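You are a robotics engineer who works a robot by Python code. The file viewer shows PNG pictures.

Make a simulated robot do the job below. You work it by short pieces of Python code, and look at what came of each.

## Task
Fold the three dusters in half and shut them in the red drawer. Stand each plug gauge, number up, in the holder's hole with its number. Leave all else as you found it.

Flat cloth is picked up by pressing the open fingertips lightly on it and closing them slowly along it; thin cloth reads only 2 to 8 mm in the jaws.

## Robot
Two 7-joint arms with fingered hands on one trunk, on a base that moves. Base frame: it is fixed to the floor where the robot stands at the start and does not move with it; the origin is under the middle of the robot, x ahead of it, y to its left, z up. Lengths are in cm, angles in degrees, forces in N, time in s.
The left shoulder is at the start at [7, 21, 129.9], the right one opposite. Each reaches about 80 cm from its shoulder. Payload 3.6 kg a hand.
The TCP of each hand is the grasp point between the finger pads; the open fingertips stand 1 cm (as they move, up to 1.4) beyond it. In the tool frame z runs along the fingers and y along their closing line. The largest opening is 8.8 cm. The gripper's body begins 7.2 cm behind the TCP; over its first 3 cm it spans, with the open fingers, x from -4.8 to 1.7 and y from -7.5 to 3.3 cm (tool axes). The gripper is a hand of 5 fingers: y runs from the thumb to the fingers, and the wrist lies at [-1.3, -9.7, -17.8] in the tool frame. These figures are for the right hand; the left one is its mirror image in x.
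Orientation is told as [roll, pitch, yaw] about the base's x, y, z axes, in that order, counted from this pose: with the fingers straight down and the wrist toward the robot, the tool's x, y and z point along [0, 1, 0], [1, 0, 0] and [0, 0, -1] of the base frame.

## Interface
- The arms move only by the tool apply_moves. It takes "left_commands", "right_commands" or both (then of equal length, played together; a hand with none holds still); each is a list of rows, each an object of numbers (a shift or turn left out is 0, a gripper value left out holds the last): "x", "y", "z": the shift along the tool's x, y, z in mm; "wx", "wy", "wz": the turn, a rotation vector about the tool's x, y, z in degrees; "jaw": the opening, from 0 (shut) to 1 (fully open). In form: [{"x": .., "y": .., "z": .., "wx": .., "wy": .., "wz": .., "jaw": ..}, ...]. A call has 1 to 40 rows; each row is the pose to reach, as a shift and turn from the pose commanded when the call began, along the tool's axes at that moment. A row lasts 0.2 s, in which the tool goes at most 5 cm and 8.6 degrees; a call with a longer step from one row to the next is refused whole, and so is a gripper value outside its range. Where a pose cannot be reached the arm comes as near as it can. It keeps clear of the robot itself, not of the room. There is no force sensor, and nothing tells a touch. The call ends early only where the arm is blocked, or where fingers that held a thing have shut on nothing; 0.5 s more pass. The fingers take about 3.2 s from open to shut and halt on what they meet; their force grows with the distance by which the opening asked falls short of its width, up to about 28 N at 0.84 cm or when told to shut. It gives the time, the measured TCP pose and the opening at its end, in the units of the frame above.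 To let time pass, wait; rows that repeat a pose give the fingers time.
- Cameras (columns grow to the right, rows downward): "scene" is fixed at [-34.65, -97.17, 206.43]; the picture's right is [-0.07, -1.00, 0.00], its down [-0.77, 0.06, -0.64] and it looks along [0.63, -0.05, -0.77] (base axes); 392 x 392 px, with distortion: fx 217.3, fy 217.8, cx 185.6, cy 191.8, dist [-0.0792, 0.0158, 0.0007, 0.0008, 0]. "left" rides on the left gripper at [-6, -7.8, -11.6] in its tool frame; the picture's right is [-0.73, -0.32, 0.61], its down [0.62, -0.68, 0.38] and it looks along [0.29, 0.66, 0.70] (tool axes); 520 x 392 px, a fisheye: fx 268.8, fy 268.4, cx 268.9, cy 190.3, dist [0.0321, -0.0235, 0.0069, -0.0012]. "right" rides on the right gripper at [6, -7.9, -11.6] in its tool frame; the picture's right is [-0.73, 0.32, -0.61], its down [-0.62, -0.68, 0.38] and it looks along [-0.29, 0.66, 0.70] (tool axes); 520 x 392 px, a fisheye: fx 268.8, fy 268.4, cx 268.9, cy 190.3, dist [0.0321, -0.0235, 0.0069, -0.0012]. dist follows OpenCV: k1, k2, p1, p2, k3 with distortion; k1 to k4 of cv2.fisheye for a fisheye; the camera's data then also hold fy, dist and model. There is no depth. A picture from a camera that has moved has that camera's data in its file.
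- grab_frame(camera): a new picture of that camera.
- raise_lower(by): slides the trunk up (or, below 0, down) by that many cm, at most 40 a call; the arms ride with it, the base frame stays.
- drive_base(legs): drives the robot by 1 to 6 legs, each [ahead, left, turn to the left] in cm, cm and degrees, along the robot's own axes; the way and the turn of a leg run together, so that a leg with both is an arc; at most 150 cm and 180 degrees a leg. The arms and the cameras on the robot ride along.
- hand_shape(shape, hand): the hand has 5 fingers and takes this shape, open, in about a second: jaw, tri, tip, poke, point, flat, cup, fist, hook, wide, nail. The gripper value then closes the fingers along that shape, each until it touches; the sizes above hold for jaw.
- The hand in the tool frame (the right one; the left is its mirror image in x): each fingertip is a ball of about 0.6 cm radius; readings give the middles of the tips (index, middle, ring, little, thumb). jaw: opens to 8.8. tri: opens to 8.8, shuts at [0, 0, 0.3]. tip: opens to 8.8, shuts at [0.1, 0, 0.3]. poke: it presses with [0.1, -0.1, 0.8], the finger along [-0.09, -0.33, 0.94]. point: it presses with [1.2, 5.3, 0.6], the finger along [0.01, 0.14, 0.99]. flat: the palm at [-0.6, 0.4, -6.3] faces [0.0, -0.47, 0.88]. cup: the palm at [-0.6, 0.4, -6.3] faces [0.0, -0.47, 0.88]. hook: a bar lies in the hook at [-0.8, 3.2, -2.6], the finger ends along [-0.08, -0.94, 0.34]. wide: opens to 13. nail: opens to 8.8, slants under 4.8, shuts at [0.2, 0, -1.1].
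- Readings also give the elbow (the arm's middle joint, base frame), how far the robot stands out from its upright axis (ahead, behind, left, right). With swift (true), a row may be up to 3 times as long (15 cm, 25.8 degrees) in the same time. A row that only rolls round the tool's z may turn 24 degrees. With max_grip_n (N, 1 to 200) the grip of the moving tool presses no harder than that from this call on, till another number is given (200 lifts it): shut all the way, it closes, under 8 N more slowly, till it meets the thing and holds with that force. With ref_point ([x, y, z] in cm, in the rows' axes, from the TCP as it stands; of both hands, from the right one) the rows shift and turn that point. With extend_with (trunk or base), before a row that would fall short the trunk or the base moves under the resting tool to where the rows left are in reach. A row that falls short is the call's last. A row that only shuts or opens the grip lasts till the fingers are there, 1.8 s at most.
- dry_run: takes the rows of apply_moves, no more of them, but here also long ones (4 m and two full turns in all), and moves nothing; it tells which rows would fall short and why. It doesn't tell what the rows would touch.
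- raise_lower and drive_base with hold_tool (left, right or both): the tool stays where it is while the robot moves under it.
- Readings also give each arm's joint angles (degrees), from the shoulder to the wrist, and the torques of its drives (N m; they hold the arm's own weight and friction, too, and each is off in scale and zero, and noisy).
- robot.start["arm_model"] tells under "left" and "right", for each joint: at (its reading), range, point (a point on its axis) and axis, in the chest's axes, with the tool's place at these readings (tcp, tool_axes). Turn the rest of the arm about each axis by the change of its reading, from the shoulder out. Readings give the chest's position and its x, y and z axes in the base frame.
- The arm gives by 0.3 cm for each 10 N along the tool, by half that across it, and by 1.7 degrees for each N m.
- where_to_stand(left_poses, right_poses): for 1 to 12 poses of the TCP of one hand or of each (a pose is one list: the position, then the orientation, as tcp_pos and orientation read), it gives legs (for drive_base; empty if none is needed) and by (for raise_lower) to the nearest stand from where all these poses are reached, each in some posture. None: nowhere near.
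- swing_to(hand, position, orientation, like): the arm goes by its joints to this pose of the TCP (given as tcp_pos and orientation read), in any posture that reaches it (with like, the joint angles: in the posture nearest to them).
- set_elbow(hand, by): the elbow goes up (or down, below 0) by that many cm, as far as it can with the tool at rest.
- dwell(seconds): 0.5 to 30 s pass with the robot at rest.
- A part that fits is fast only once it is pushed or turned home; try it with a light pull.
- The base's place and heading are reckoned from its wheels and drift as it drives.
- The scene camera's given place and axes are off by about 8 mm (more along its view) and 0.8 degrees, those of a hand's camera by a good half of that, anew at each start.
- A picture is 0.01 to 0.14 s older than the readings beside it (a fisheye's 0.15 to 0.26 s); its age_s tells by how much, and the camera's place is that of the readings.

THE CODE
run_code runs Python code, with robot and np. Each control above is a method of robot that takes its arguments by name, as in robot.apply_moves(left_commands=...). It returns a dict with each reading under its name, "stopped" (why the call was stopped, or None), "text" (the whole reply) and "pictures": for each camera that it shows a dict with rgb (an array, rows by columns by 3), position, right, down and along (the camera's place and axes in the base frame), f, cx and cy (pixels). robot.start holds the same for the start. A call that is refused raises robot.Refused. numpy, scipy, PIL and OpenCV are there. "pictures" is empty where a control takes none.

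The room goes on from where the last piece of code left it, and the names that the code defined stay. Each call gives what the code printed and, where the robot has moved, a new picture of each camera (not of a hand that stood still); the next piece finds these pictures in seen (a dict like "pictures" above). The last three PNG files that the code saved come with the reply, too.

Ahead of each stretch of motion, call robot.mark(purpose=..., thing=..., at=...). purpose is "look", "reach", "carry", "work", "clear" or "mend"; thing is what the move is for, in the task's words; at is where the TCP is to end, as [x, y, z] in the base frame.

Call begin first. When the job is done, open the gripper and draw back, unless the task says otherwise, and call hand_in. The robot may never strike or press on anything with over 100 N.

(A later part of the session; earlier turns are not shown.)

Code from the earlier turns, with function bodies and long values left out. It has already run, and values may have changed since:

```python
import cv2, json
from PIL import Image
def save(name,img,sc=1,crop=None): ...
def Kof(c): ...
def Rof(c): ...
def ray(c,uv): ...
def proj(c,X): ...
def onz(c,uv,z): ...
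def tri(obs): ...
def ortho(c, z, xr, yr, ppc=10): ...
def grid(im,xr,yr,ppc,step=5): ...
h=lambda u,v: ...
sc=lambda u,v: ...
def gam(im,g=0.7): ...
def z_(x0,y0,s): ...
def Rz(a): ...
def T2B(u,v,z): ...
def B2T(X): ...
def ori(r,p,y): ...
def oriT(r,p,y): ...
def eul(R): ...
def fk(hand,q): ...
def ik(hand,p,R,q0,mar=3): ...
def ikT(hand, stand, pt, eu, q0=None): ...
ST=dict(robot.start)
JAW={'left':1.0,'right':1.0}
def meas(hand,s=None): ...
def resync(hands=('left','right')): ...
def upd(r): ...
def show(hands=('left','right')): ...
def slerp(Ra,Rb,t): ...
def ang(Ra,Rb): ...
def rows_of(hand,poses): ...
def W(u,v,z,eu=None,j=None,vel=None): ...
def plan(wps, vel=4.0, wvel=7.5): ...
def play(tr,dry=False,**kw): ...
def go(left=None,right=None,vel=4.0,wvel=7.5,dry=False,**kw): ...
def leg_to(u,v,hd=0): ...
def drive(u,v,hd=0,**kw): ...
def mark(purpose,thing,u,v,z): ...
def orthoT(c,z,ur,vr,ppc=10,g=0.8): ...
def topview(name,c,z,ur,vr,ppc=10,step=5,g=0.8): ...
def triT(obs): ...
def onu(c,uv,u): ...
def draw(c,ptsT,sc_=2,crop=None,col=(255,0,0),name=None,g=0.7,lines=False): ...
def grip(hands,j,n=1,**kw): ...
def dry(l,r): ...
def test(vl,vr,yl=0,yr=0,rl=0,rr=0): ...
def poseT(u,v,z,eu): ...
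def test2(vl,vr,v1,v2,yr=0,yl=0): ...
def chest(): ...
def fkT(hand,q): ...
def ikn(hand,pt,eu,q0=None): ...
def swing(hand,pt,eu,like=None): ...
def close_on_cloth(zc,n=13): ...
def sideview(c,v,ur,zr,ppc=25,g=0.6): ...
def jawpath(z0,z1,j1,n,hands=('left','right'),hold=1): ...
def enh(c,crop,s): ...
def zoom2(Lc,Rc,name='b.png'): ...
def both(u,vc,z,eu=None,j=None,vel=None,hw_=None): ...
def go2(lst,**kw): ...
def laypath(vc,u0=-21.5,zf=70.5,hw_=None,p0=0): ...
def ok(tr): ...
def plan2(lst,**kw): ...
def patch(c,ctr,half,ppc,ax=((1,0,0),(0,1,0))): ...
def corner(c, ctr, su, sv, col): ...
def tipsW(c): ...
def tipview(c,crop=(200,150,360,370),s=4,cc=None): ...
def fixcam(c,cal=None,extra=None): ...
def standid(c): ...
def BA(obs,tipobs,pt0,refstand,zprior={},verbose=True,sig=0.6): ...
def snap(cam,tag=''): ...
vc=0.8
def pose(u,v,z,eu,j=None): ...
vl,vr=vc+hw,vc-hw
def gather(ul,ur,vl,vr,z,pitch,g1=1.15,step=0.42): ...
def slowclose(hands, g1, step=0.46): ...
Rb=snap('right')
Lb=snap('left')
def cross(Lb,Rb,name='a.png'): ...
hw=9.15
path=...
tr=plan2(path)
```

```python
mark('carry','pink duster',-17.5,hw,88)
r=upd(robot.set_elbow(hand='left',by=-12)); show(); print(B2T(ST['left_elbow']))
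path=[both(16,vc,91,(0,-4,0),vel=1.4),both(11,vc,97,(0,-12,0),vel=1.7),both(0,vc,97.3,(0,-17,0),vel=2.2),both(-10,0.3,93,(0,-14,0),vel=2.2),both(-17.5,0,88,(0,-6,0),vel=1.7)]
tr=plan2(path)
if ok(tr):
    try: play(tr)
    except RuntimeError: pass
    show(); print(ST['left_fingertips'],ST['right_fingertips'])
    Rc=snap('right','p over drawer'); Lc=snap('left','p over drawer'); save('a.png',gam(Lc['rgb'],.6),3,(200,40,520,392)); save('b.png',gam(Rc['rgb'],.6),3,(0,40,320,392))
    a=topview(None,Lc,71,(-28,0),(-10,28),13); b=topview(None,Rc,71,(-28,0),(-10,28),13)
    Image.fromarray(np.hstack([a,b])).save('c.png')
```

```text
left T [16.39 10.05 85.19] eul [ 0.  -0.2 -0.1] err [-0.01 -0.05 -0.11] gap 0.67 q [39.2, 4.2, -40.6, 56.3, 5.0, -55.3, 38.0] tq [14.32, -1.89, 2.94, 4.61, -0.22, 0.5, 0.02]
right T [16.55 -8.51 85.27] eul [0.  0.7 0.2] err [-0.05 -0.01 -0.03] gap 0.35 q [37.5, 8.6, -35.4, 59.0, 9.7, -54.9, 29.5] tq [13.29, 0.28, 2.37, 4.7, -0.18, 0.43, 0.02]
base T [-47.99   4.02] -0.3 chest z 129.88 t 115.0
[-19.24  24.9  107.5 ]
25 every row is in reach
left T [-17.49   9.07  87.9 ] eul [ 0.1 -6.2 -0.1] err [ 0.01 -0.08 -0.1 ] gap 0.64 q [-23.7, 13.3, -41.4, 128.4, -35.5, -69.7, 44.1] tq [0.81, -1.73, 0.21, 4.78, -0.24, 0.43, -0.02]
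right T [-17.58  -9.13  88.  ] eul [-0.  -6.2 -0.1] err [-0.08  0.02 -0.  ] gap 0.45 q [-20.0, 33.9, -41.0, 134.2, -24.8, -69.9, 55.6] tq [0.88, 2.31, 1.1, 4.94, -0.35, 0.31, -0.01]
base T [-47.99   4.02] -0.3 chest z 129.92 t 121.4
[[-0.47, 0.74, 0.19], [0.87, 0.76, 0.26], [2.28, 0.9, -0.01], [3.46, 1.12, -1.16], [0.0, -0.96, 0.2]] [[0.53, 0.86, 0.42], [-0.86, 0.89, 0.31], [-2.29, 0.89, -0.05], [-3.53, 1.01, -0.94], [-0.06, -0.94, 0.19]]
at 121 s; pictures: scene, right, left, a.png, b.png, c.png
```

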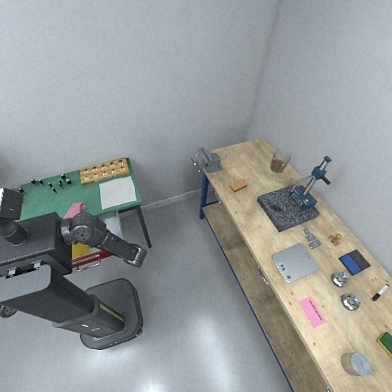

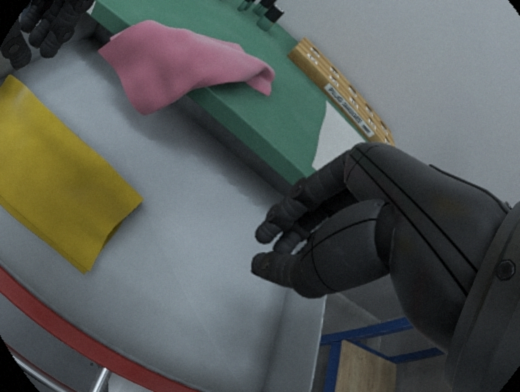

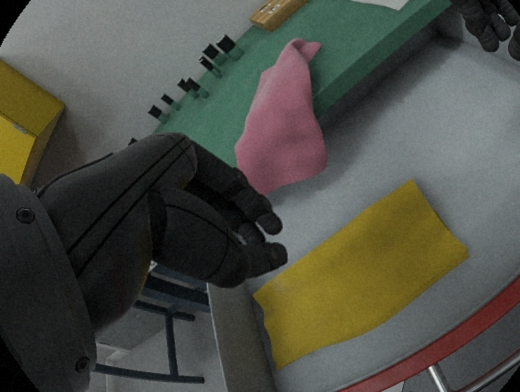

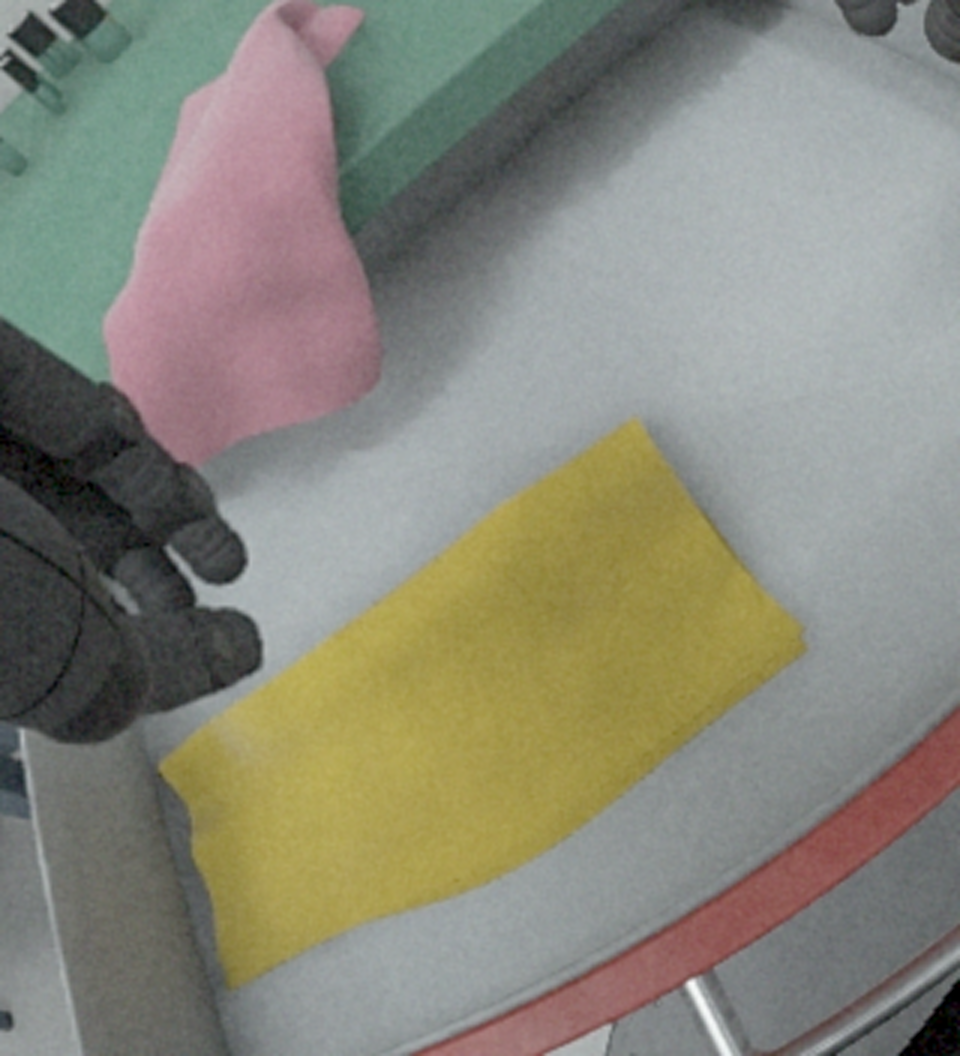

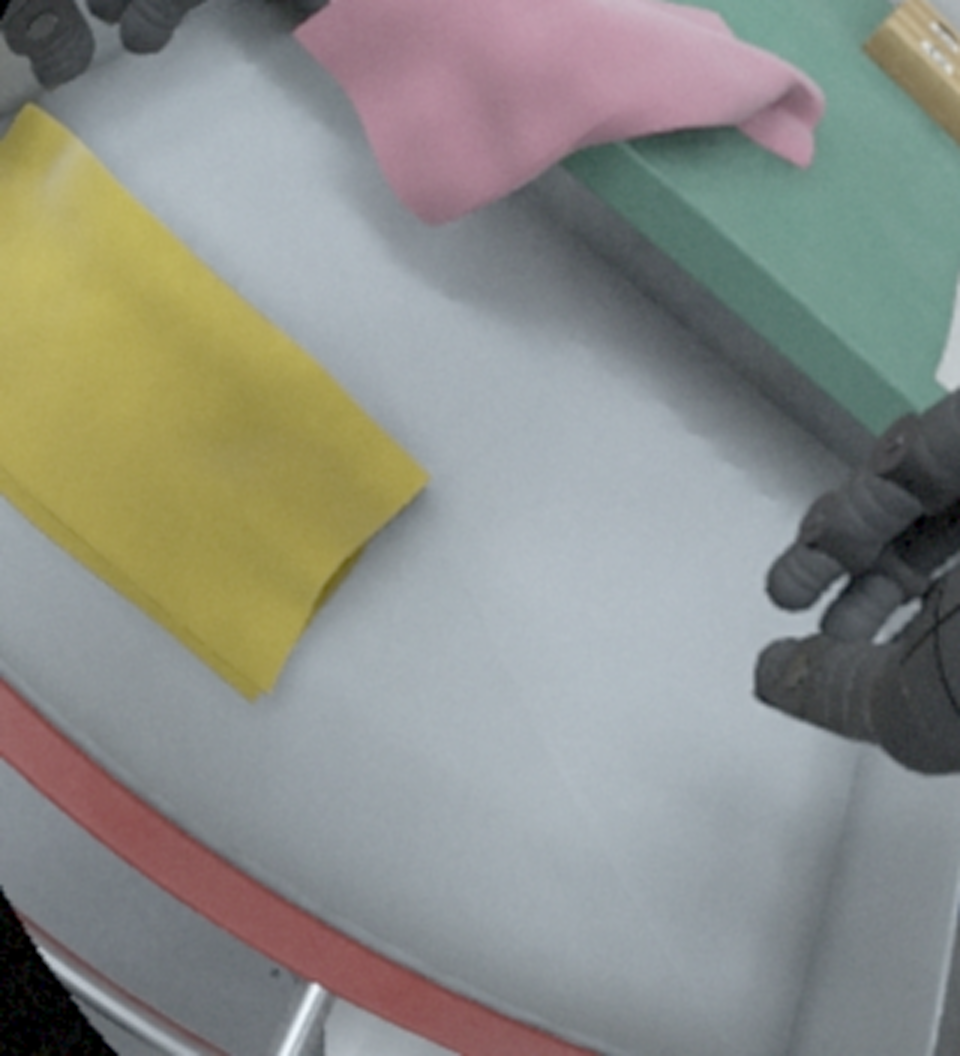

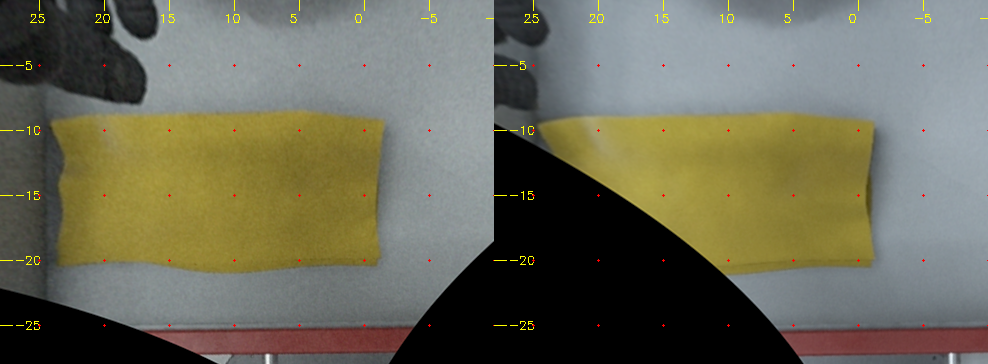

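```python
save('a.png',gam(Lc['rgb'],.7),6,(220,25,350,205)); save('b.png',gam(Rc['rgb'],.7),6,(85,5,290,125))
Sx=snap('scene'); save('c.png',gam(Sx['rgb']),14,(45,175,115,235))
```

```text
at 121 s; pictures: a.png, b.png, c.png
```

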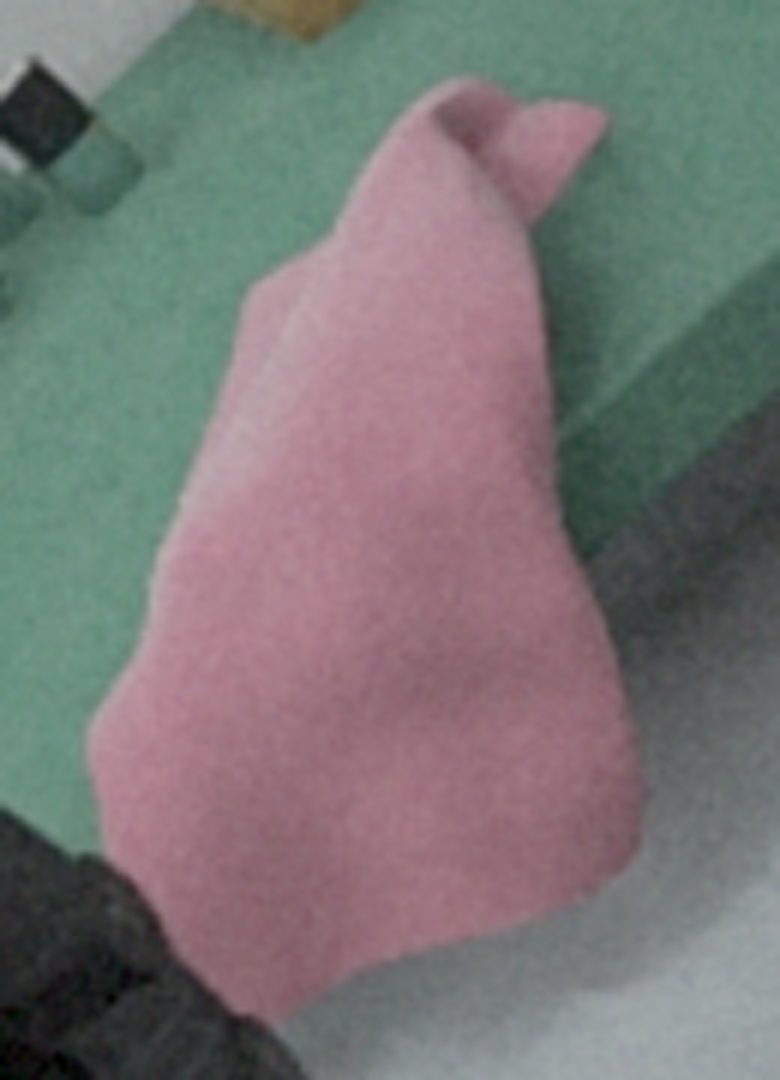

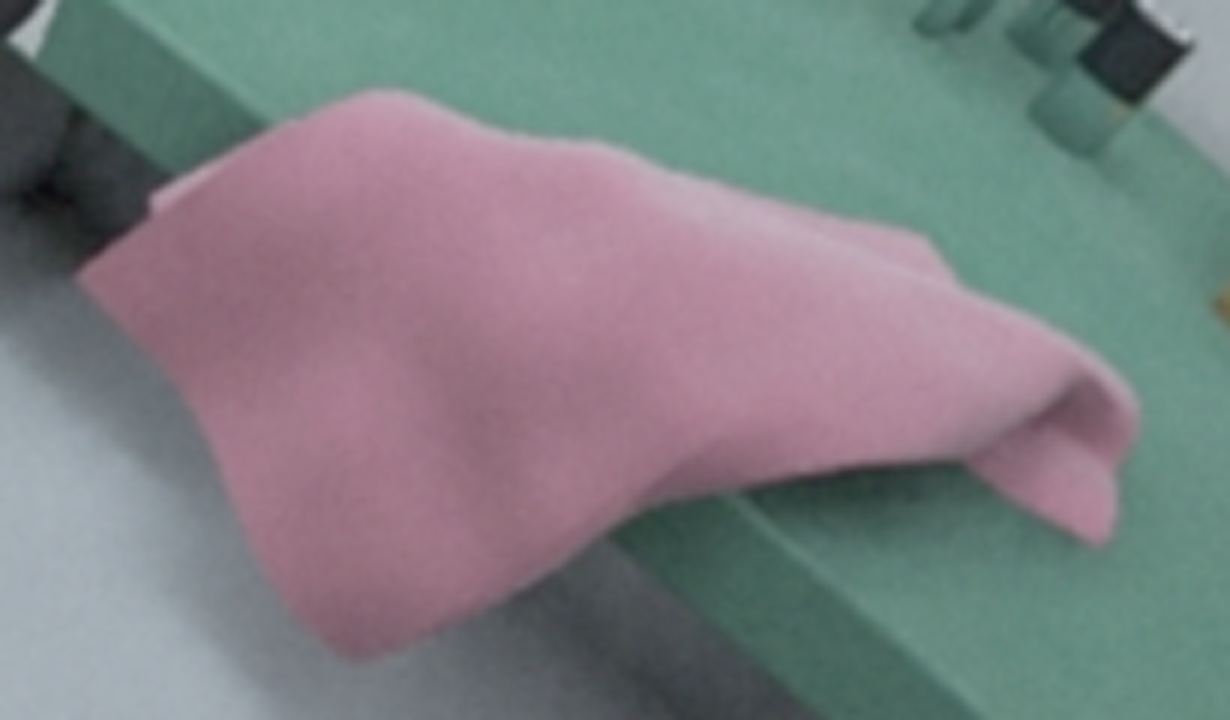

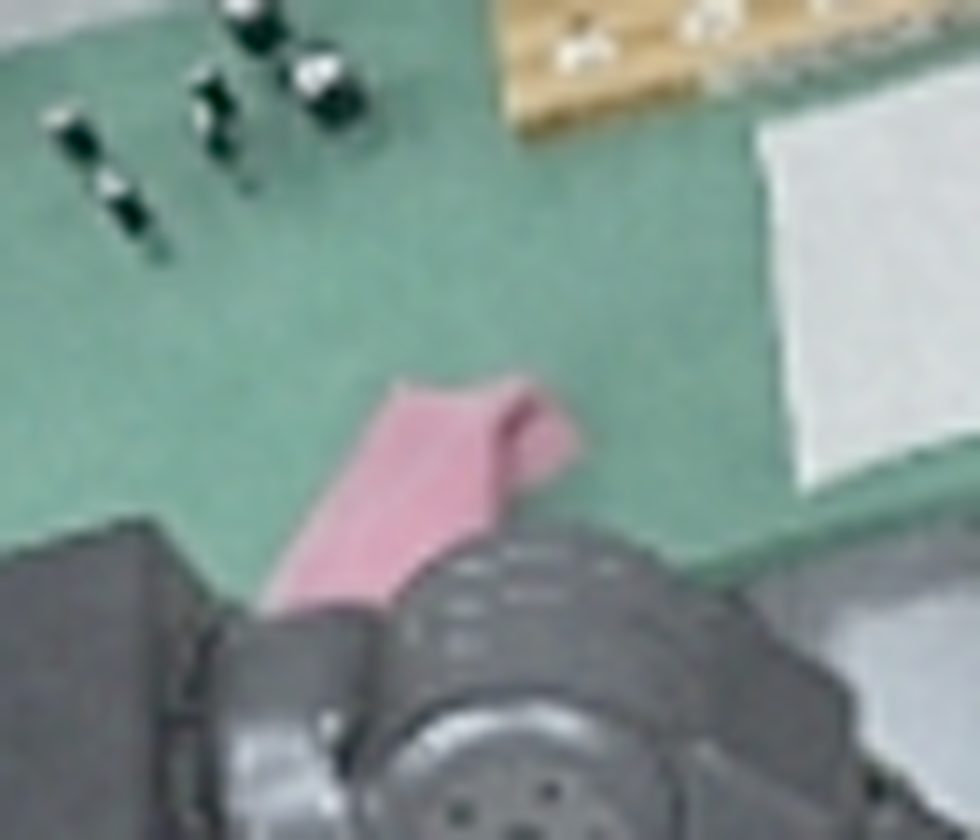

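```python
l6=z_(220,25,6); r6=z_(85,5,6)
for nm,a,b in [('A top corner',(268,1035),(78,275)),('fold end',(640,850),(355,660)),('C3',(608,110),(1105,545)),('C4',(252,287),(925,237)),('loop',(437,112),(1080,368)),('hump',(90,740),(385,92)),('cross',(530,228),(965,460))]:
    print(nm,triT([(Lc,l6(*a)),(Rc,r6(*b))]))
print('C3,C4 on table',B2T(onz(Rc,[r6(1105,545),r6(925,237),r6(965,460)],82.0)))
```

```text
A top corner (array([-7.77, 11.34, 82.22]), array([-1. , -1.1, -0.8,  1.1]))
fold end (array([-2.02,  5.62, 74.27]), array([-0.1, -0.1, -0.1,  0.1]))
C3 (array([ 7.95, -4.9 , 82.75]), array([ 0.2,  0.2,  0.2, -0.2]))
C4 (array([15.61,  4.04, 82.38]), array([-0. , -0. , -0. ,  0.1]))
loop (array([ 7.39, -1.72, 85.66]), array([-0.2, -0.2, -0.1,  0.2]))
hump (array([ 0.26, 11.94, 83.8 ]), array([ 0.1,  0.1,  0.1, -0.1]))
cross (array([ 5.04, -1.34, 83.26]), array([-0.3, -0.3, -0.3,  0.4]))
C3,C4 on table [[ 9.47 -5.   82.  ]
 [16.62  4.21 82.  ]
 [ 7.75 -1.21 82.  ]]
at 121 s; pictures: none, as the robot has not moved
```

```python
mark('mend','pink duster',6,-8,92)
tr=plan({'left':[W(-8,11,92,(0,-8,0),0.3),W(5,13,93,(0,-3,0),0.45)],'right':[W(-8,-9,92,(0,-8,0),0.3),W(5,-9,92,(0,-3,0),0.45)]})
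if ok(tr):
    play(tr); show()
    Rc=snap('right','p heap'); Lc=snap('left','p heap'); save('a.png',gam(Lc['rgb'],.7),3,(200,40,520,392)); save('b.png',gam(Rc['rgb'],.7),3,(0,40,320,392))
    a=topview(None,Lc,82.2,(-8,24),(-12,20),16); b=topview(None,Rc,82.2,(-8,24),(-12,20),16)
    Image.fromarray(np.hstack([a,b])).save('c.png')
```

```text
8 every row is in reach
left T [ 5.01 12.89 92.98] eul [-0.  -3.3 -0.2] err [ 0.01 -0.11 -0.02] gap 3.94 q [16.5, 11.7, -29.9, 104.9, -2.6, -78.7, 32.6] tq [10.56, -0.35, 2.4, 4.33, -0.1, 0.54, 0.02]
right T [ 4.97 -8.98 91.99] eul [ 0.1 -3.  -0.2] err [-0.03  0.02 -0.01] gap 3.84 q [19.2, 21.4, -34.8, 104.8, 4.7, -75.4, 38.5] tq [9.47, 0.82, 3.1, 4.23, -0.35, 0.51, 0.01]
base T [-47.99   4.02] -0.3 chest z 129.9 t 123.6
at 124 s; pictures: scene, right, left, a.png, b.png, c.png
```

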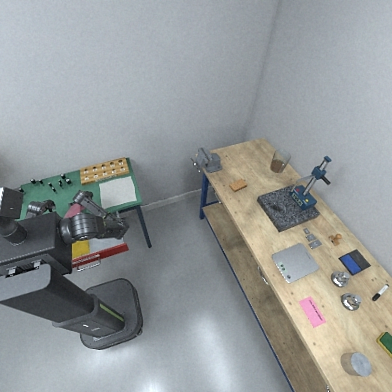

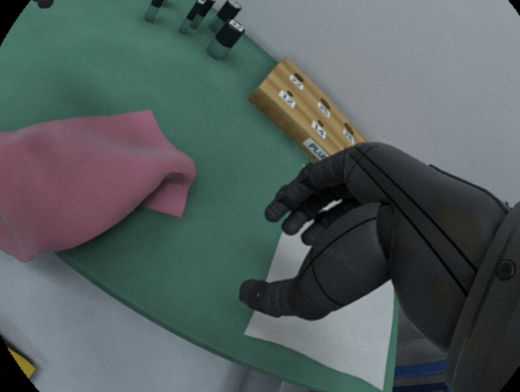

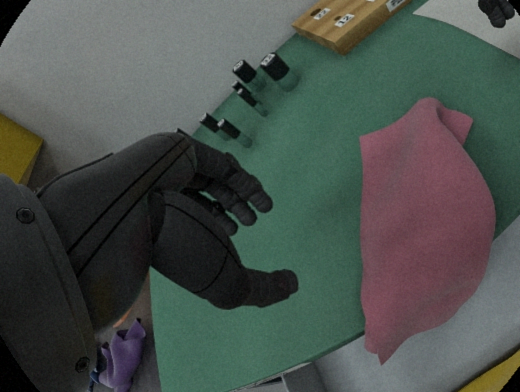

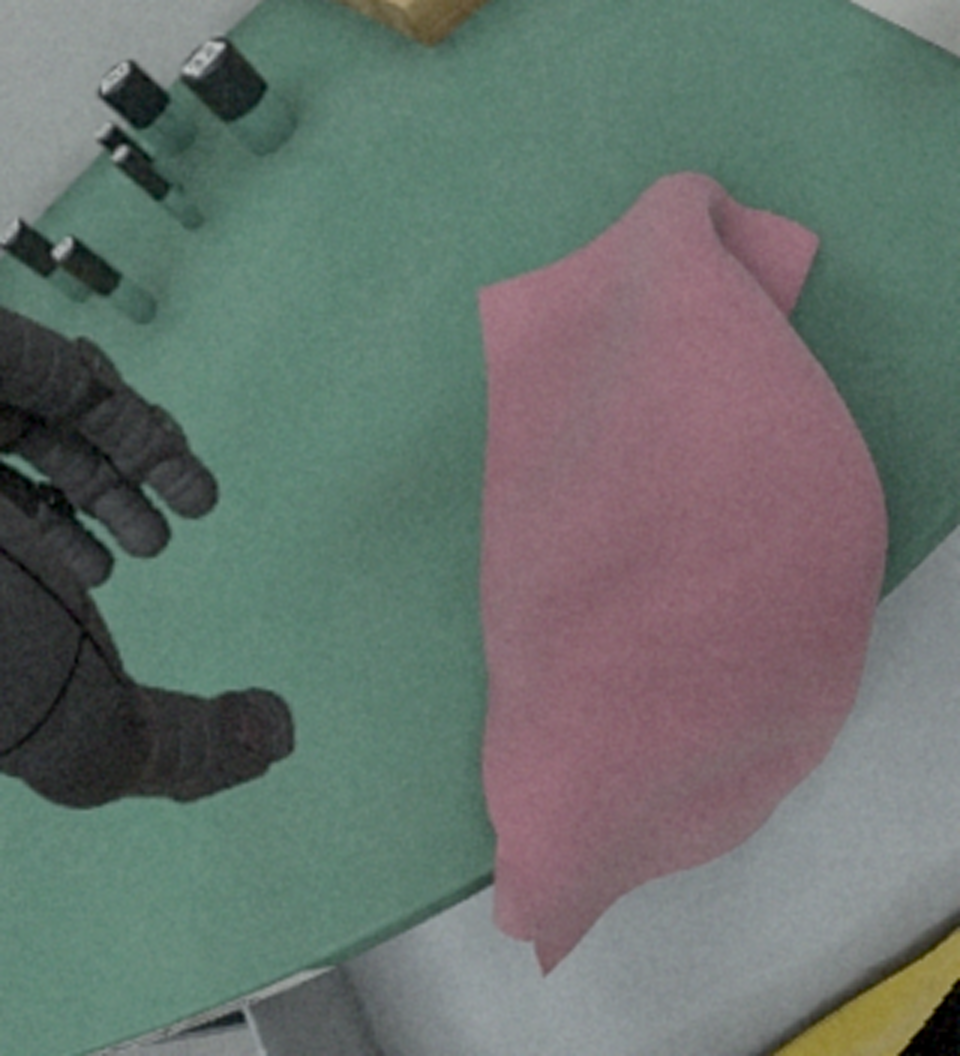

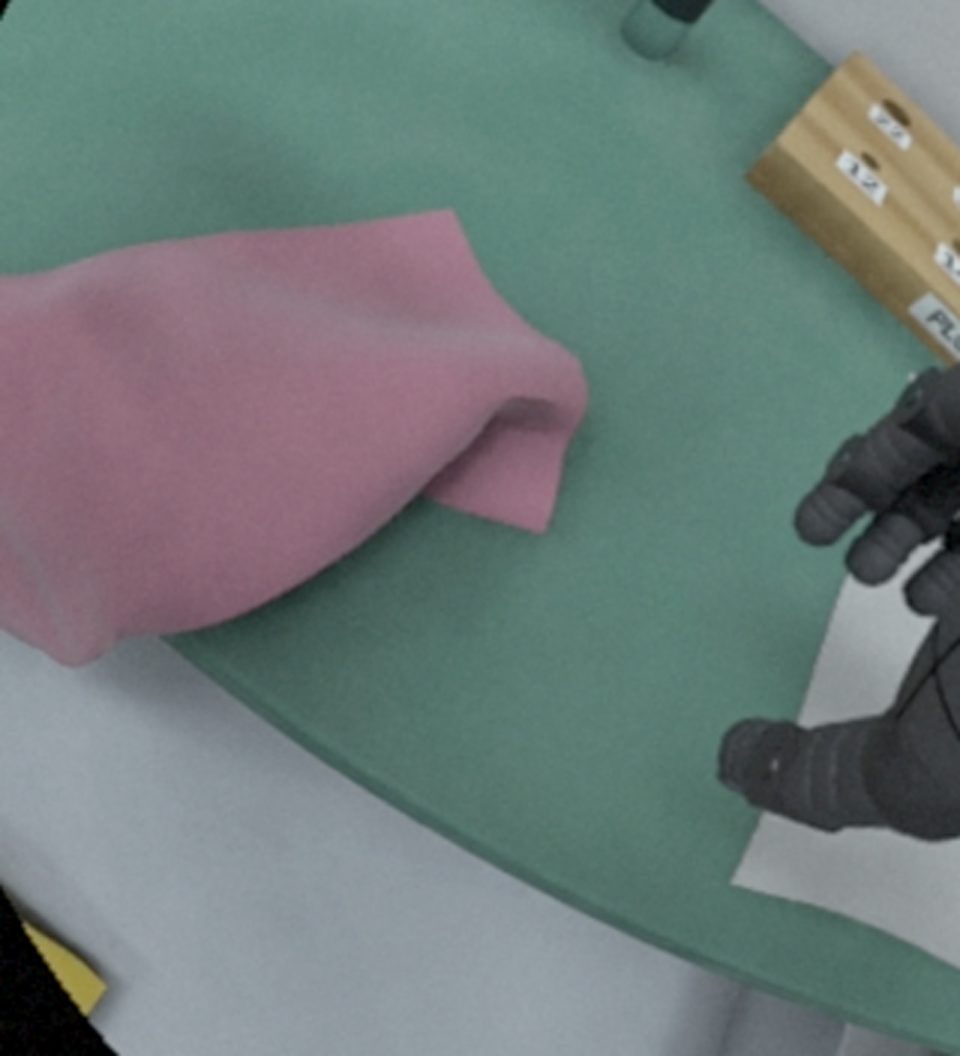

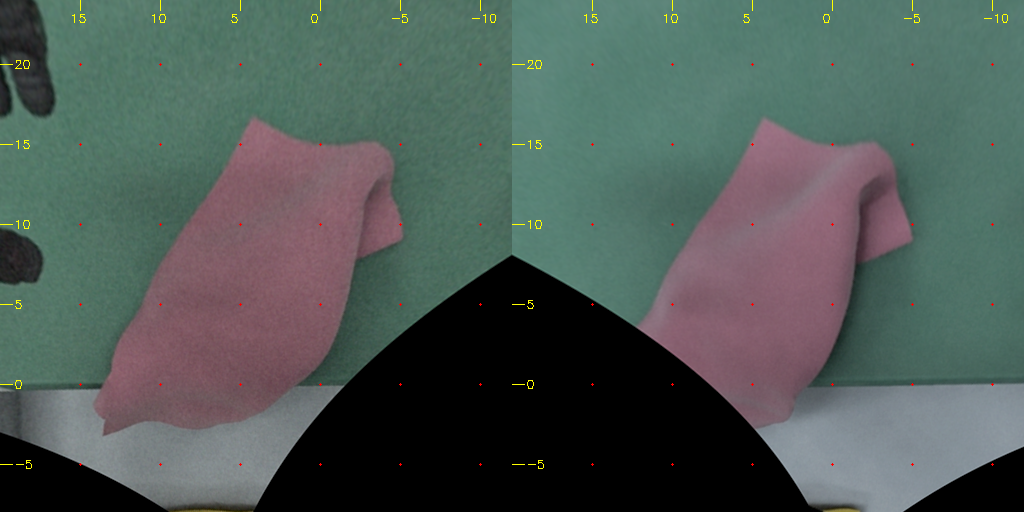

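```python
mark('mend','pink duster',15.1,3.7,82.6)
tr=plan({'left':[W(13,5.5,89,(0,-1,0),0.43),W(15.1,3.7,85.5,(0,0,0),vel=2.5),W(15.1,3.7,83.5,vel=1.2),W(15.1,3.7,82.6,vel=0.5)],
         'right':[W(8,-16,90,(0,-2,0)),W(9,-17,89,(0,0,0)),W(9,-17,89),W(9,-17,89)]})
if ok(tr):
    play(tr); show(); print(ST['left_fingertips'])
    Rb=snap('right'); Lb=snap('left'); save('a.png',gam(Lb['rgb'],.6),4,(170,120,400,340)); save('b.png',gam(Rb['rgb'],.6),5,(0,0,200,200))
```

```text
10 every row is in reach
left T [15.19  3.44 83.02] eul [0. 0. 0.] err [ 0.09 -0.26  0.42] gap 3.9 q [46.1, -2.3, -58.0, 42.8, 8.2, -50.1, 52.9] tq [8.85, -1.27, 1.27, 0.52, 0.16, -0.3, -0.1]
right T [  8.94 -17.02  88.97] eul [ 0.2 -0.1  0. ] err [-0.06 -0.02 -0.03] gap 3.87 q [22.9, 27.0, -30.3, 90.9, 16.8, -64.9, 29.8] tq [9.71, 3.86, 3.91, 4.47, -0.16, 0.54, 0.0]
base T [-47.99   4.02] -0.3 chest z 129.98 t 126.1
[[-0.45, 2.5, 0.38], [0.85, 2.54, 0.32], [2.37, 2.44, -0.1], [3.68, 2.67, -1.0], [0.08, -2.61, 0.19]]
at 126 s; pictures: scene, right, left, a.png, b.png
```

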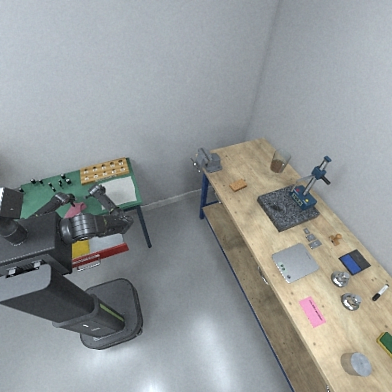

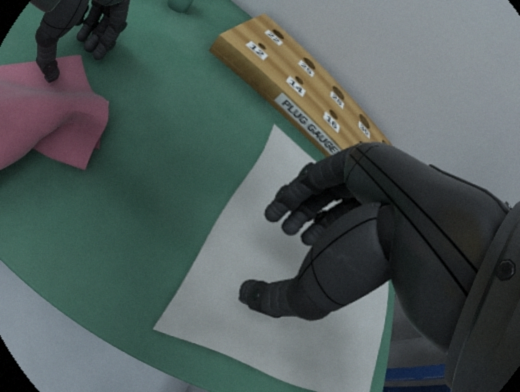

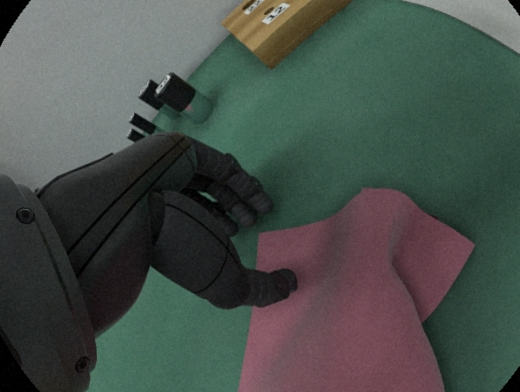

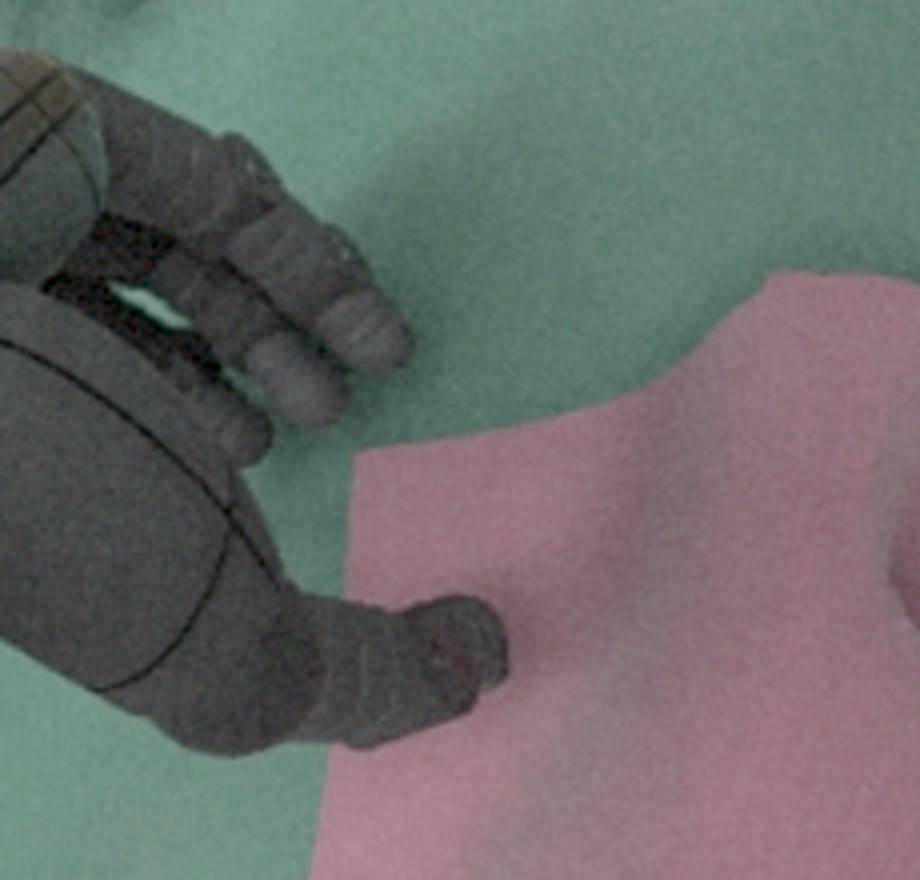

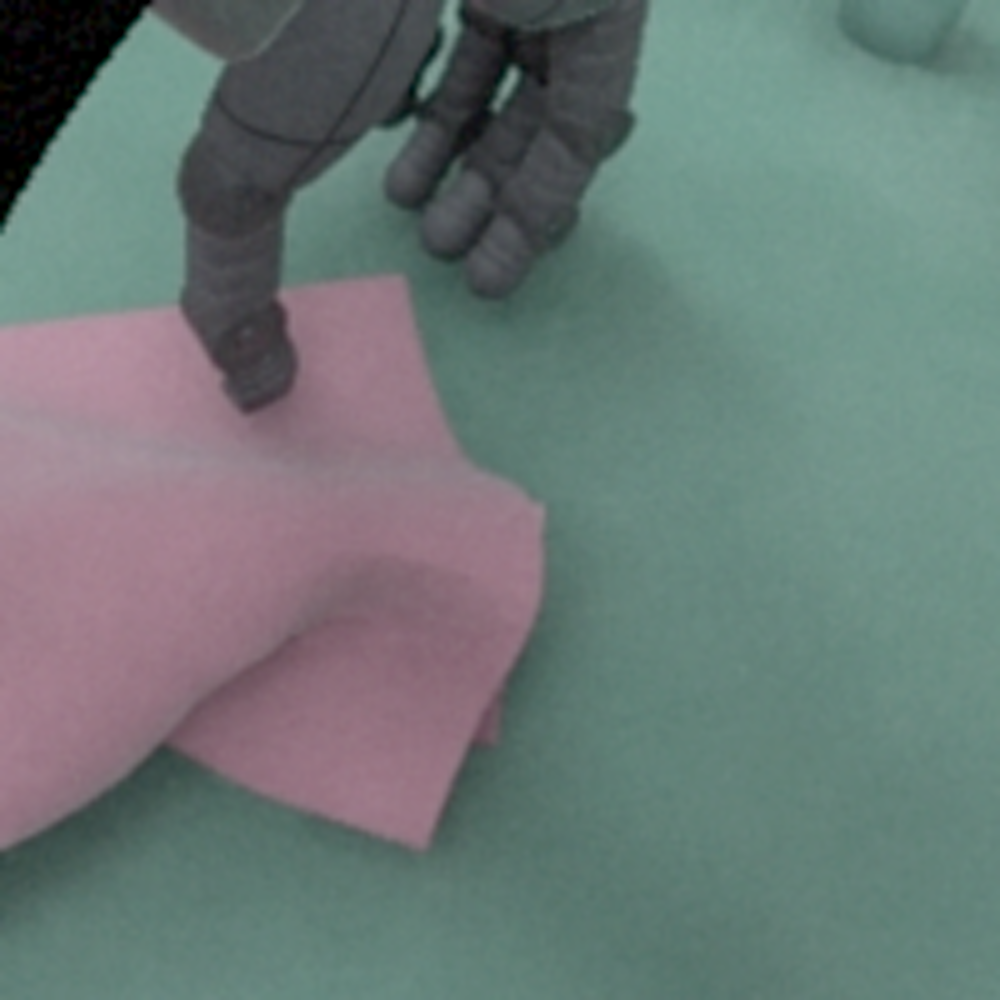

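```python
n=5; g0=JAW['left']*8.8; g1=1.3
tr={'left':[pose(15.1+(g0-g1)/2*t*0.8,3.8,82.62,(0,1.5,0),(g0+(g1-g0)*t)/8.8) for t in np.repeat(np.arange(1,n+1)/n,2)]}
try: play(tr)
except RuntimeError: pass
show(['left']); print(ST['left_fingertips'])
Rb=snap('right'); Lb=snap('left'); save('a.png',gam(Lb['rgb'],.6),4,(170,120,400,340)); save('b.png',gam(Rb['rgb'],.6),5,(0,0,200,200))
```

```text
left T [16.26  3.62 82.83] eul [-0.2  1.1 -0.1] err [ 0.16 -0.18  0.21] gap 0.96 q [51.3, -3.8, -66.3, 34.6, 17.6, -45.8, 53.7] tq [12.01, -1.8, 2.09, 0.75, 0.0, -0.18, -0.08]
base T [-47.99   4.02] -0.3 chest z 129.97 t 128.7
[[-0.51, 0.4, 0.06], [0.88, 0.9, 0.1], [2.28, 0.69, -0.08], [3.64, 0.91, -1.0], [0.08, -0.33, -0.02]]
at 129 s; pictures: scene, left, a.png, b.png
```

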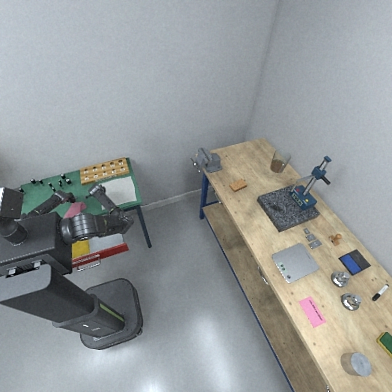

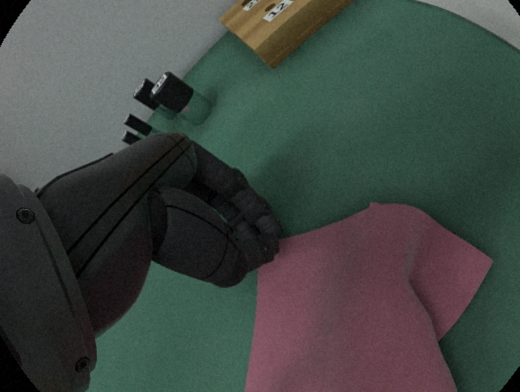

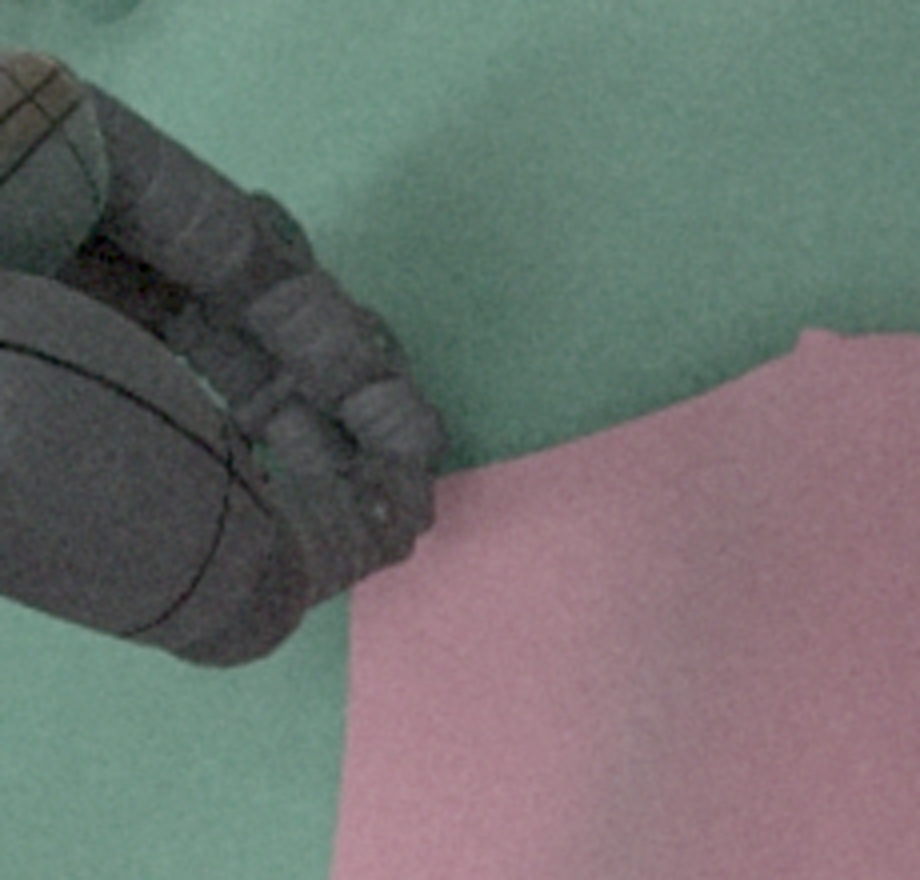

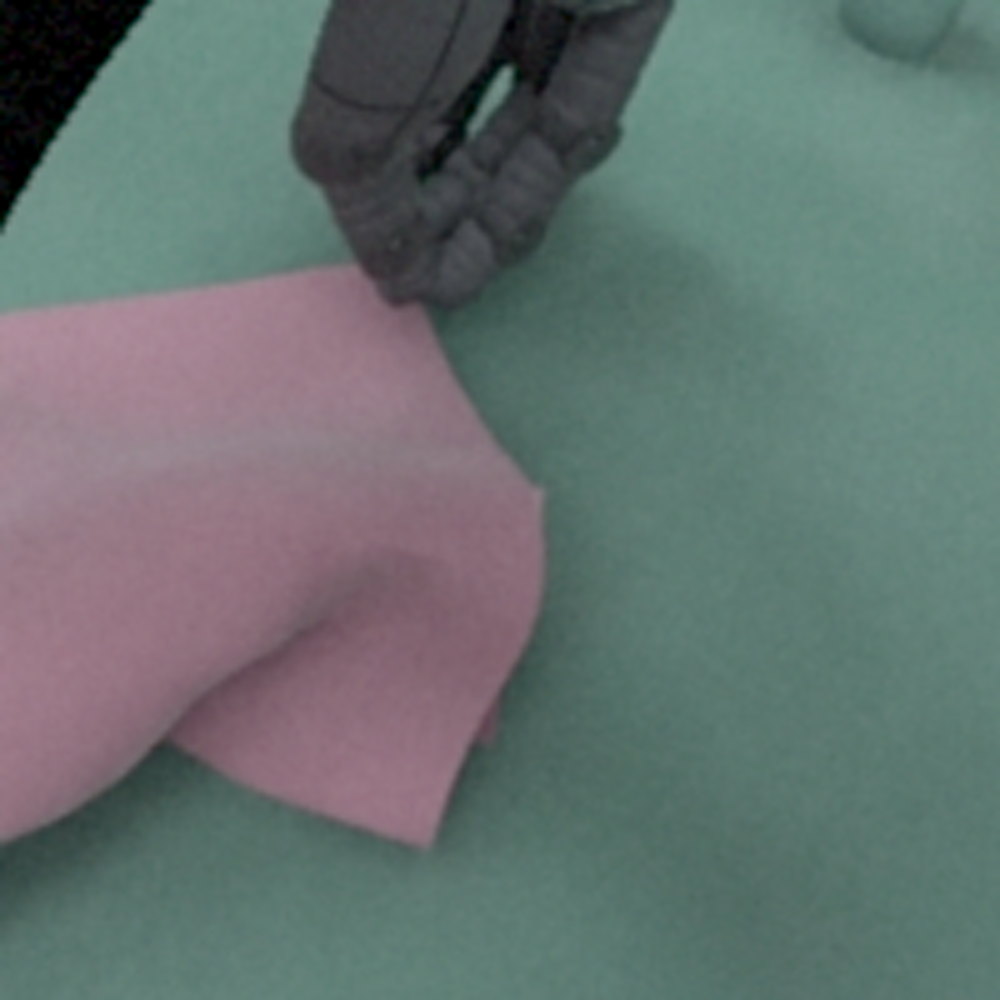

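```python
save('a.png',gam(Lb['rgb'],.6),6,(340,180,510,392)); save('b.png',gam(Rb['rgb'],.6),7,(0,70,130,200))
print(B2T(Lb['position']),B2T(Rb['position']))
```

```text
[ 8.75 -2.47 94.31] [  1.37 -10.72 100.48]
at 129 s; pictures: a.png, b.png
```

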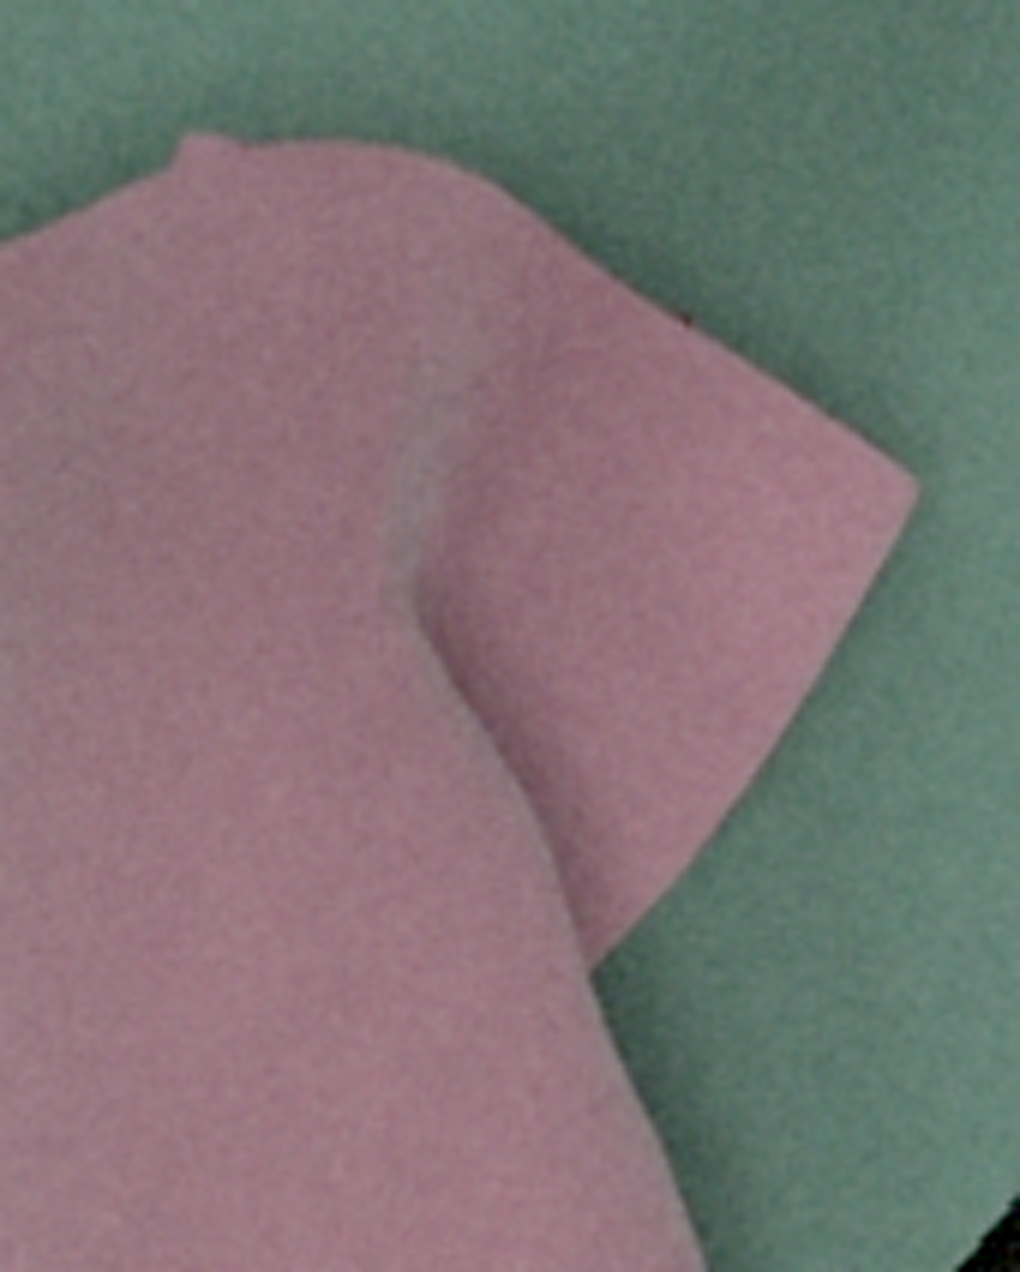

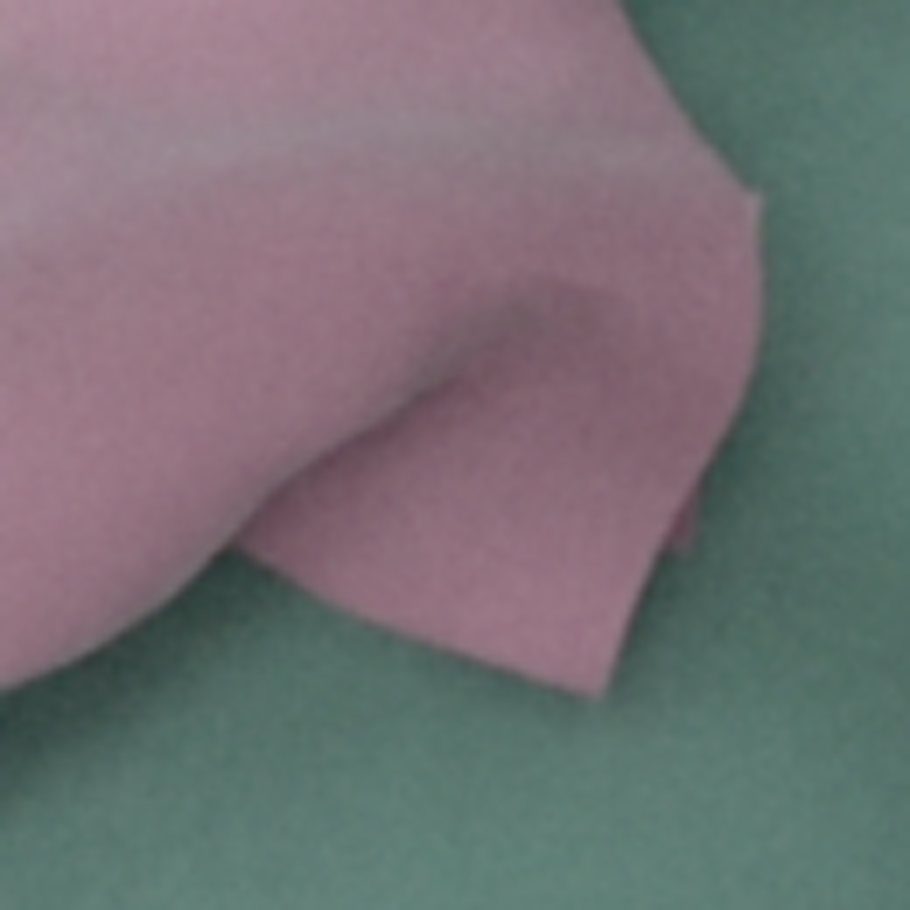

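```python
l6=z_(340,180,6); r7=z_(0,70,7)
for nm,a,b in [('C3',(920,485),(603,697)),('P1',(187,133),(762,197)),('P2',(690,315),(692,552)),('mouth',(420,610),(450,375))]:
    print(nm,triT([(Lb,l6(*a)),(Rb,r7(*b))]))
def pinkmask(c):
    im=cv2.GaussianBlur(c['rgb'].astype(np.float32),(0,0),0.7); return (im[...,0]>im[...,1]*1.12)&(im[...,0]>45)
def epi(c1,uv,c2,zs=np.arange(81.5,88,0.5)):
    X=np.array([onz(c1,[uv],z)[0] for z in zs]); return proj(c2,X),B2T(X),zs
im=cv2.resize(gam(Rb['rgb'],.6)[40:200,0:130],None,fx=7,fy=7,interpolation=cv2.INTER_CUBIC)
for uv in [(100,205),(330,140),(500,188),(600,275),(800,397),(750,790),(592,975),(540,830),(650,1120),(705,1265)]:
    q,X,zs=epi(Lb,l6(*uv),Rb)
    for qq,z in zip(q,zs):
        p_=tuple(((qq-[0,40]+.5)*7-.5).round().astype(int)); cv2.circle(im,p_,3 if z==82 else (2 if z%1==0 else 1),(255,255,0) if z%2 else (0,0,255),-1)
    print(uv,X[1],X[7])
Image.fromarray(im).save('a.png')
```

```text
C3 (array([ 9.  , -4.98, 81.98]), array([ 0. ,  0.1,  0.2, -0. ]))
P1 (array([14.23, -2.12, 83.24]), array([ 0. ,  0.2,  0.4, -0.1]))
P2 (array([11.12, -4.4 , 81.69]), array([ 0. ,  0.3,  0.5, -0.1]))
mouth (array([10.35, -1.52, 82.78]), array([-0.2,  2.1,  4. , -0.1]))
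(100, 205) [14.82 -1.14 82.  ] [13.34 -1.47 85.  ]
(330, 140) [14.01 -2.99 82.  ] [12.73 -2.87 85.  ]
(500, 188) [12.79 -3.82 82.  ] [11.81 -3.49 85.  ]
(600, 275) [11.75 -4.01 82.  ] [11.02 -3.63 85.  ]
(800, 397) [10.07 -4.65 82.  ] [ 9.75 -4.12 85.  ]
(750, 790) [ 8.03 -2.82 82.  ] [ 8.21 -2.74 85.  ]
(592, 975) [ 7.55 -1.26 82.  ] [ 7.84 -1.55 85.  ]
(540, 830) [ 8.66 -1.44 82.  ] [ 8.69 -1.69 85.  ]
(650, 1120) [ 6.37 -1.14 82.  ] [ 6.95 -1.46 85.  ]
(705, 1265) [ 5.16 -1.02 82.  ] [ 6.04 -1.37 85.  ]
at 129 s; pictures: a.png
```

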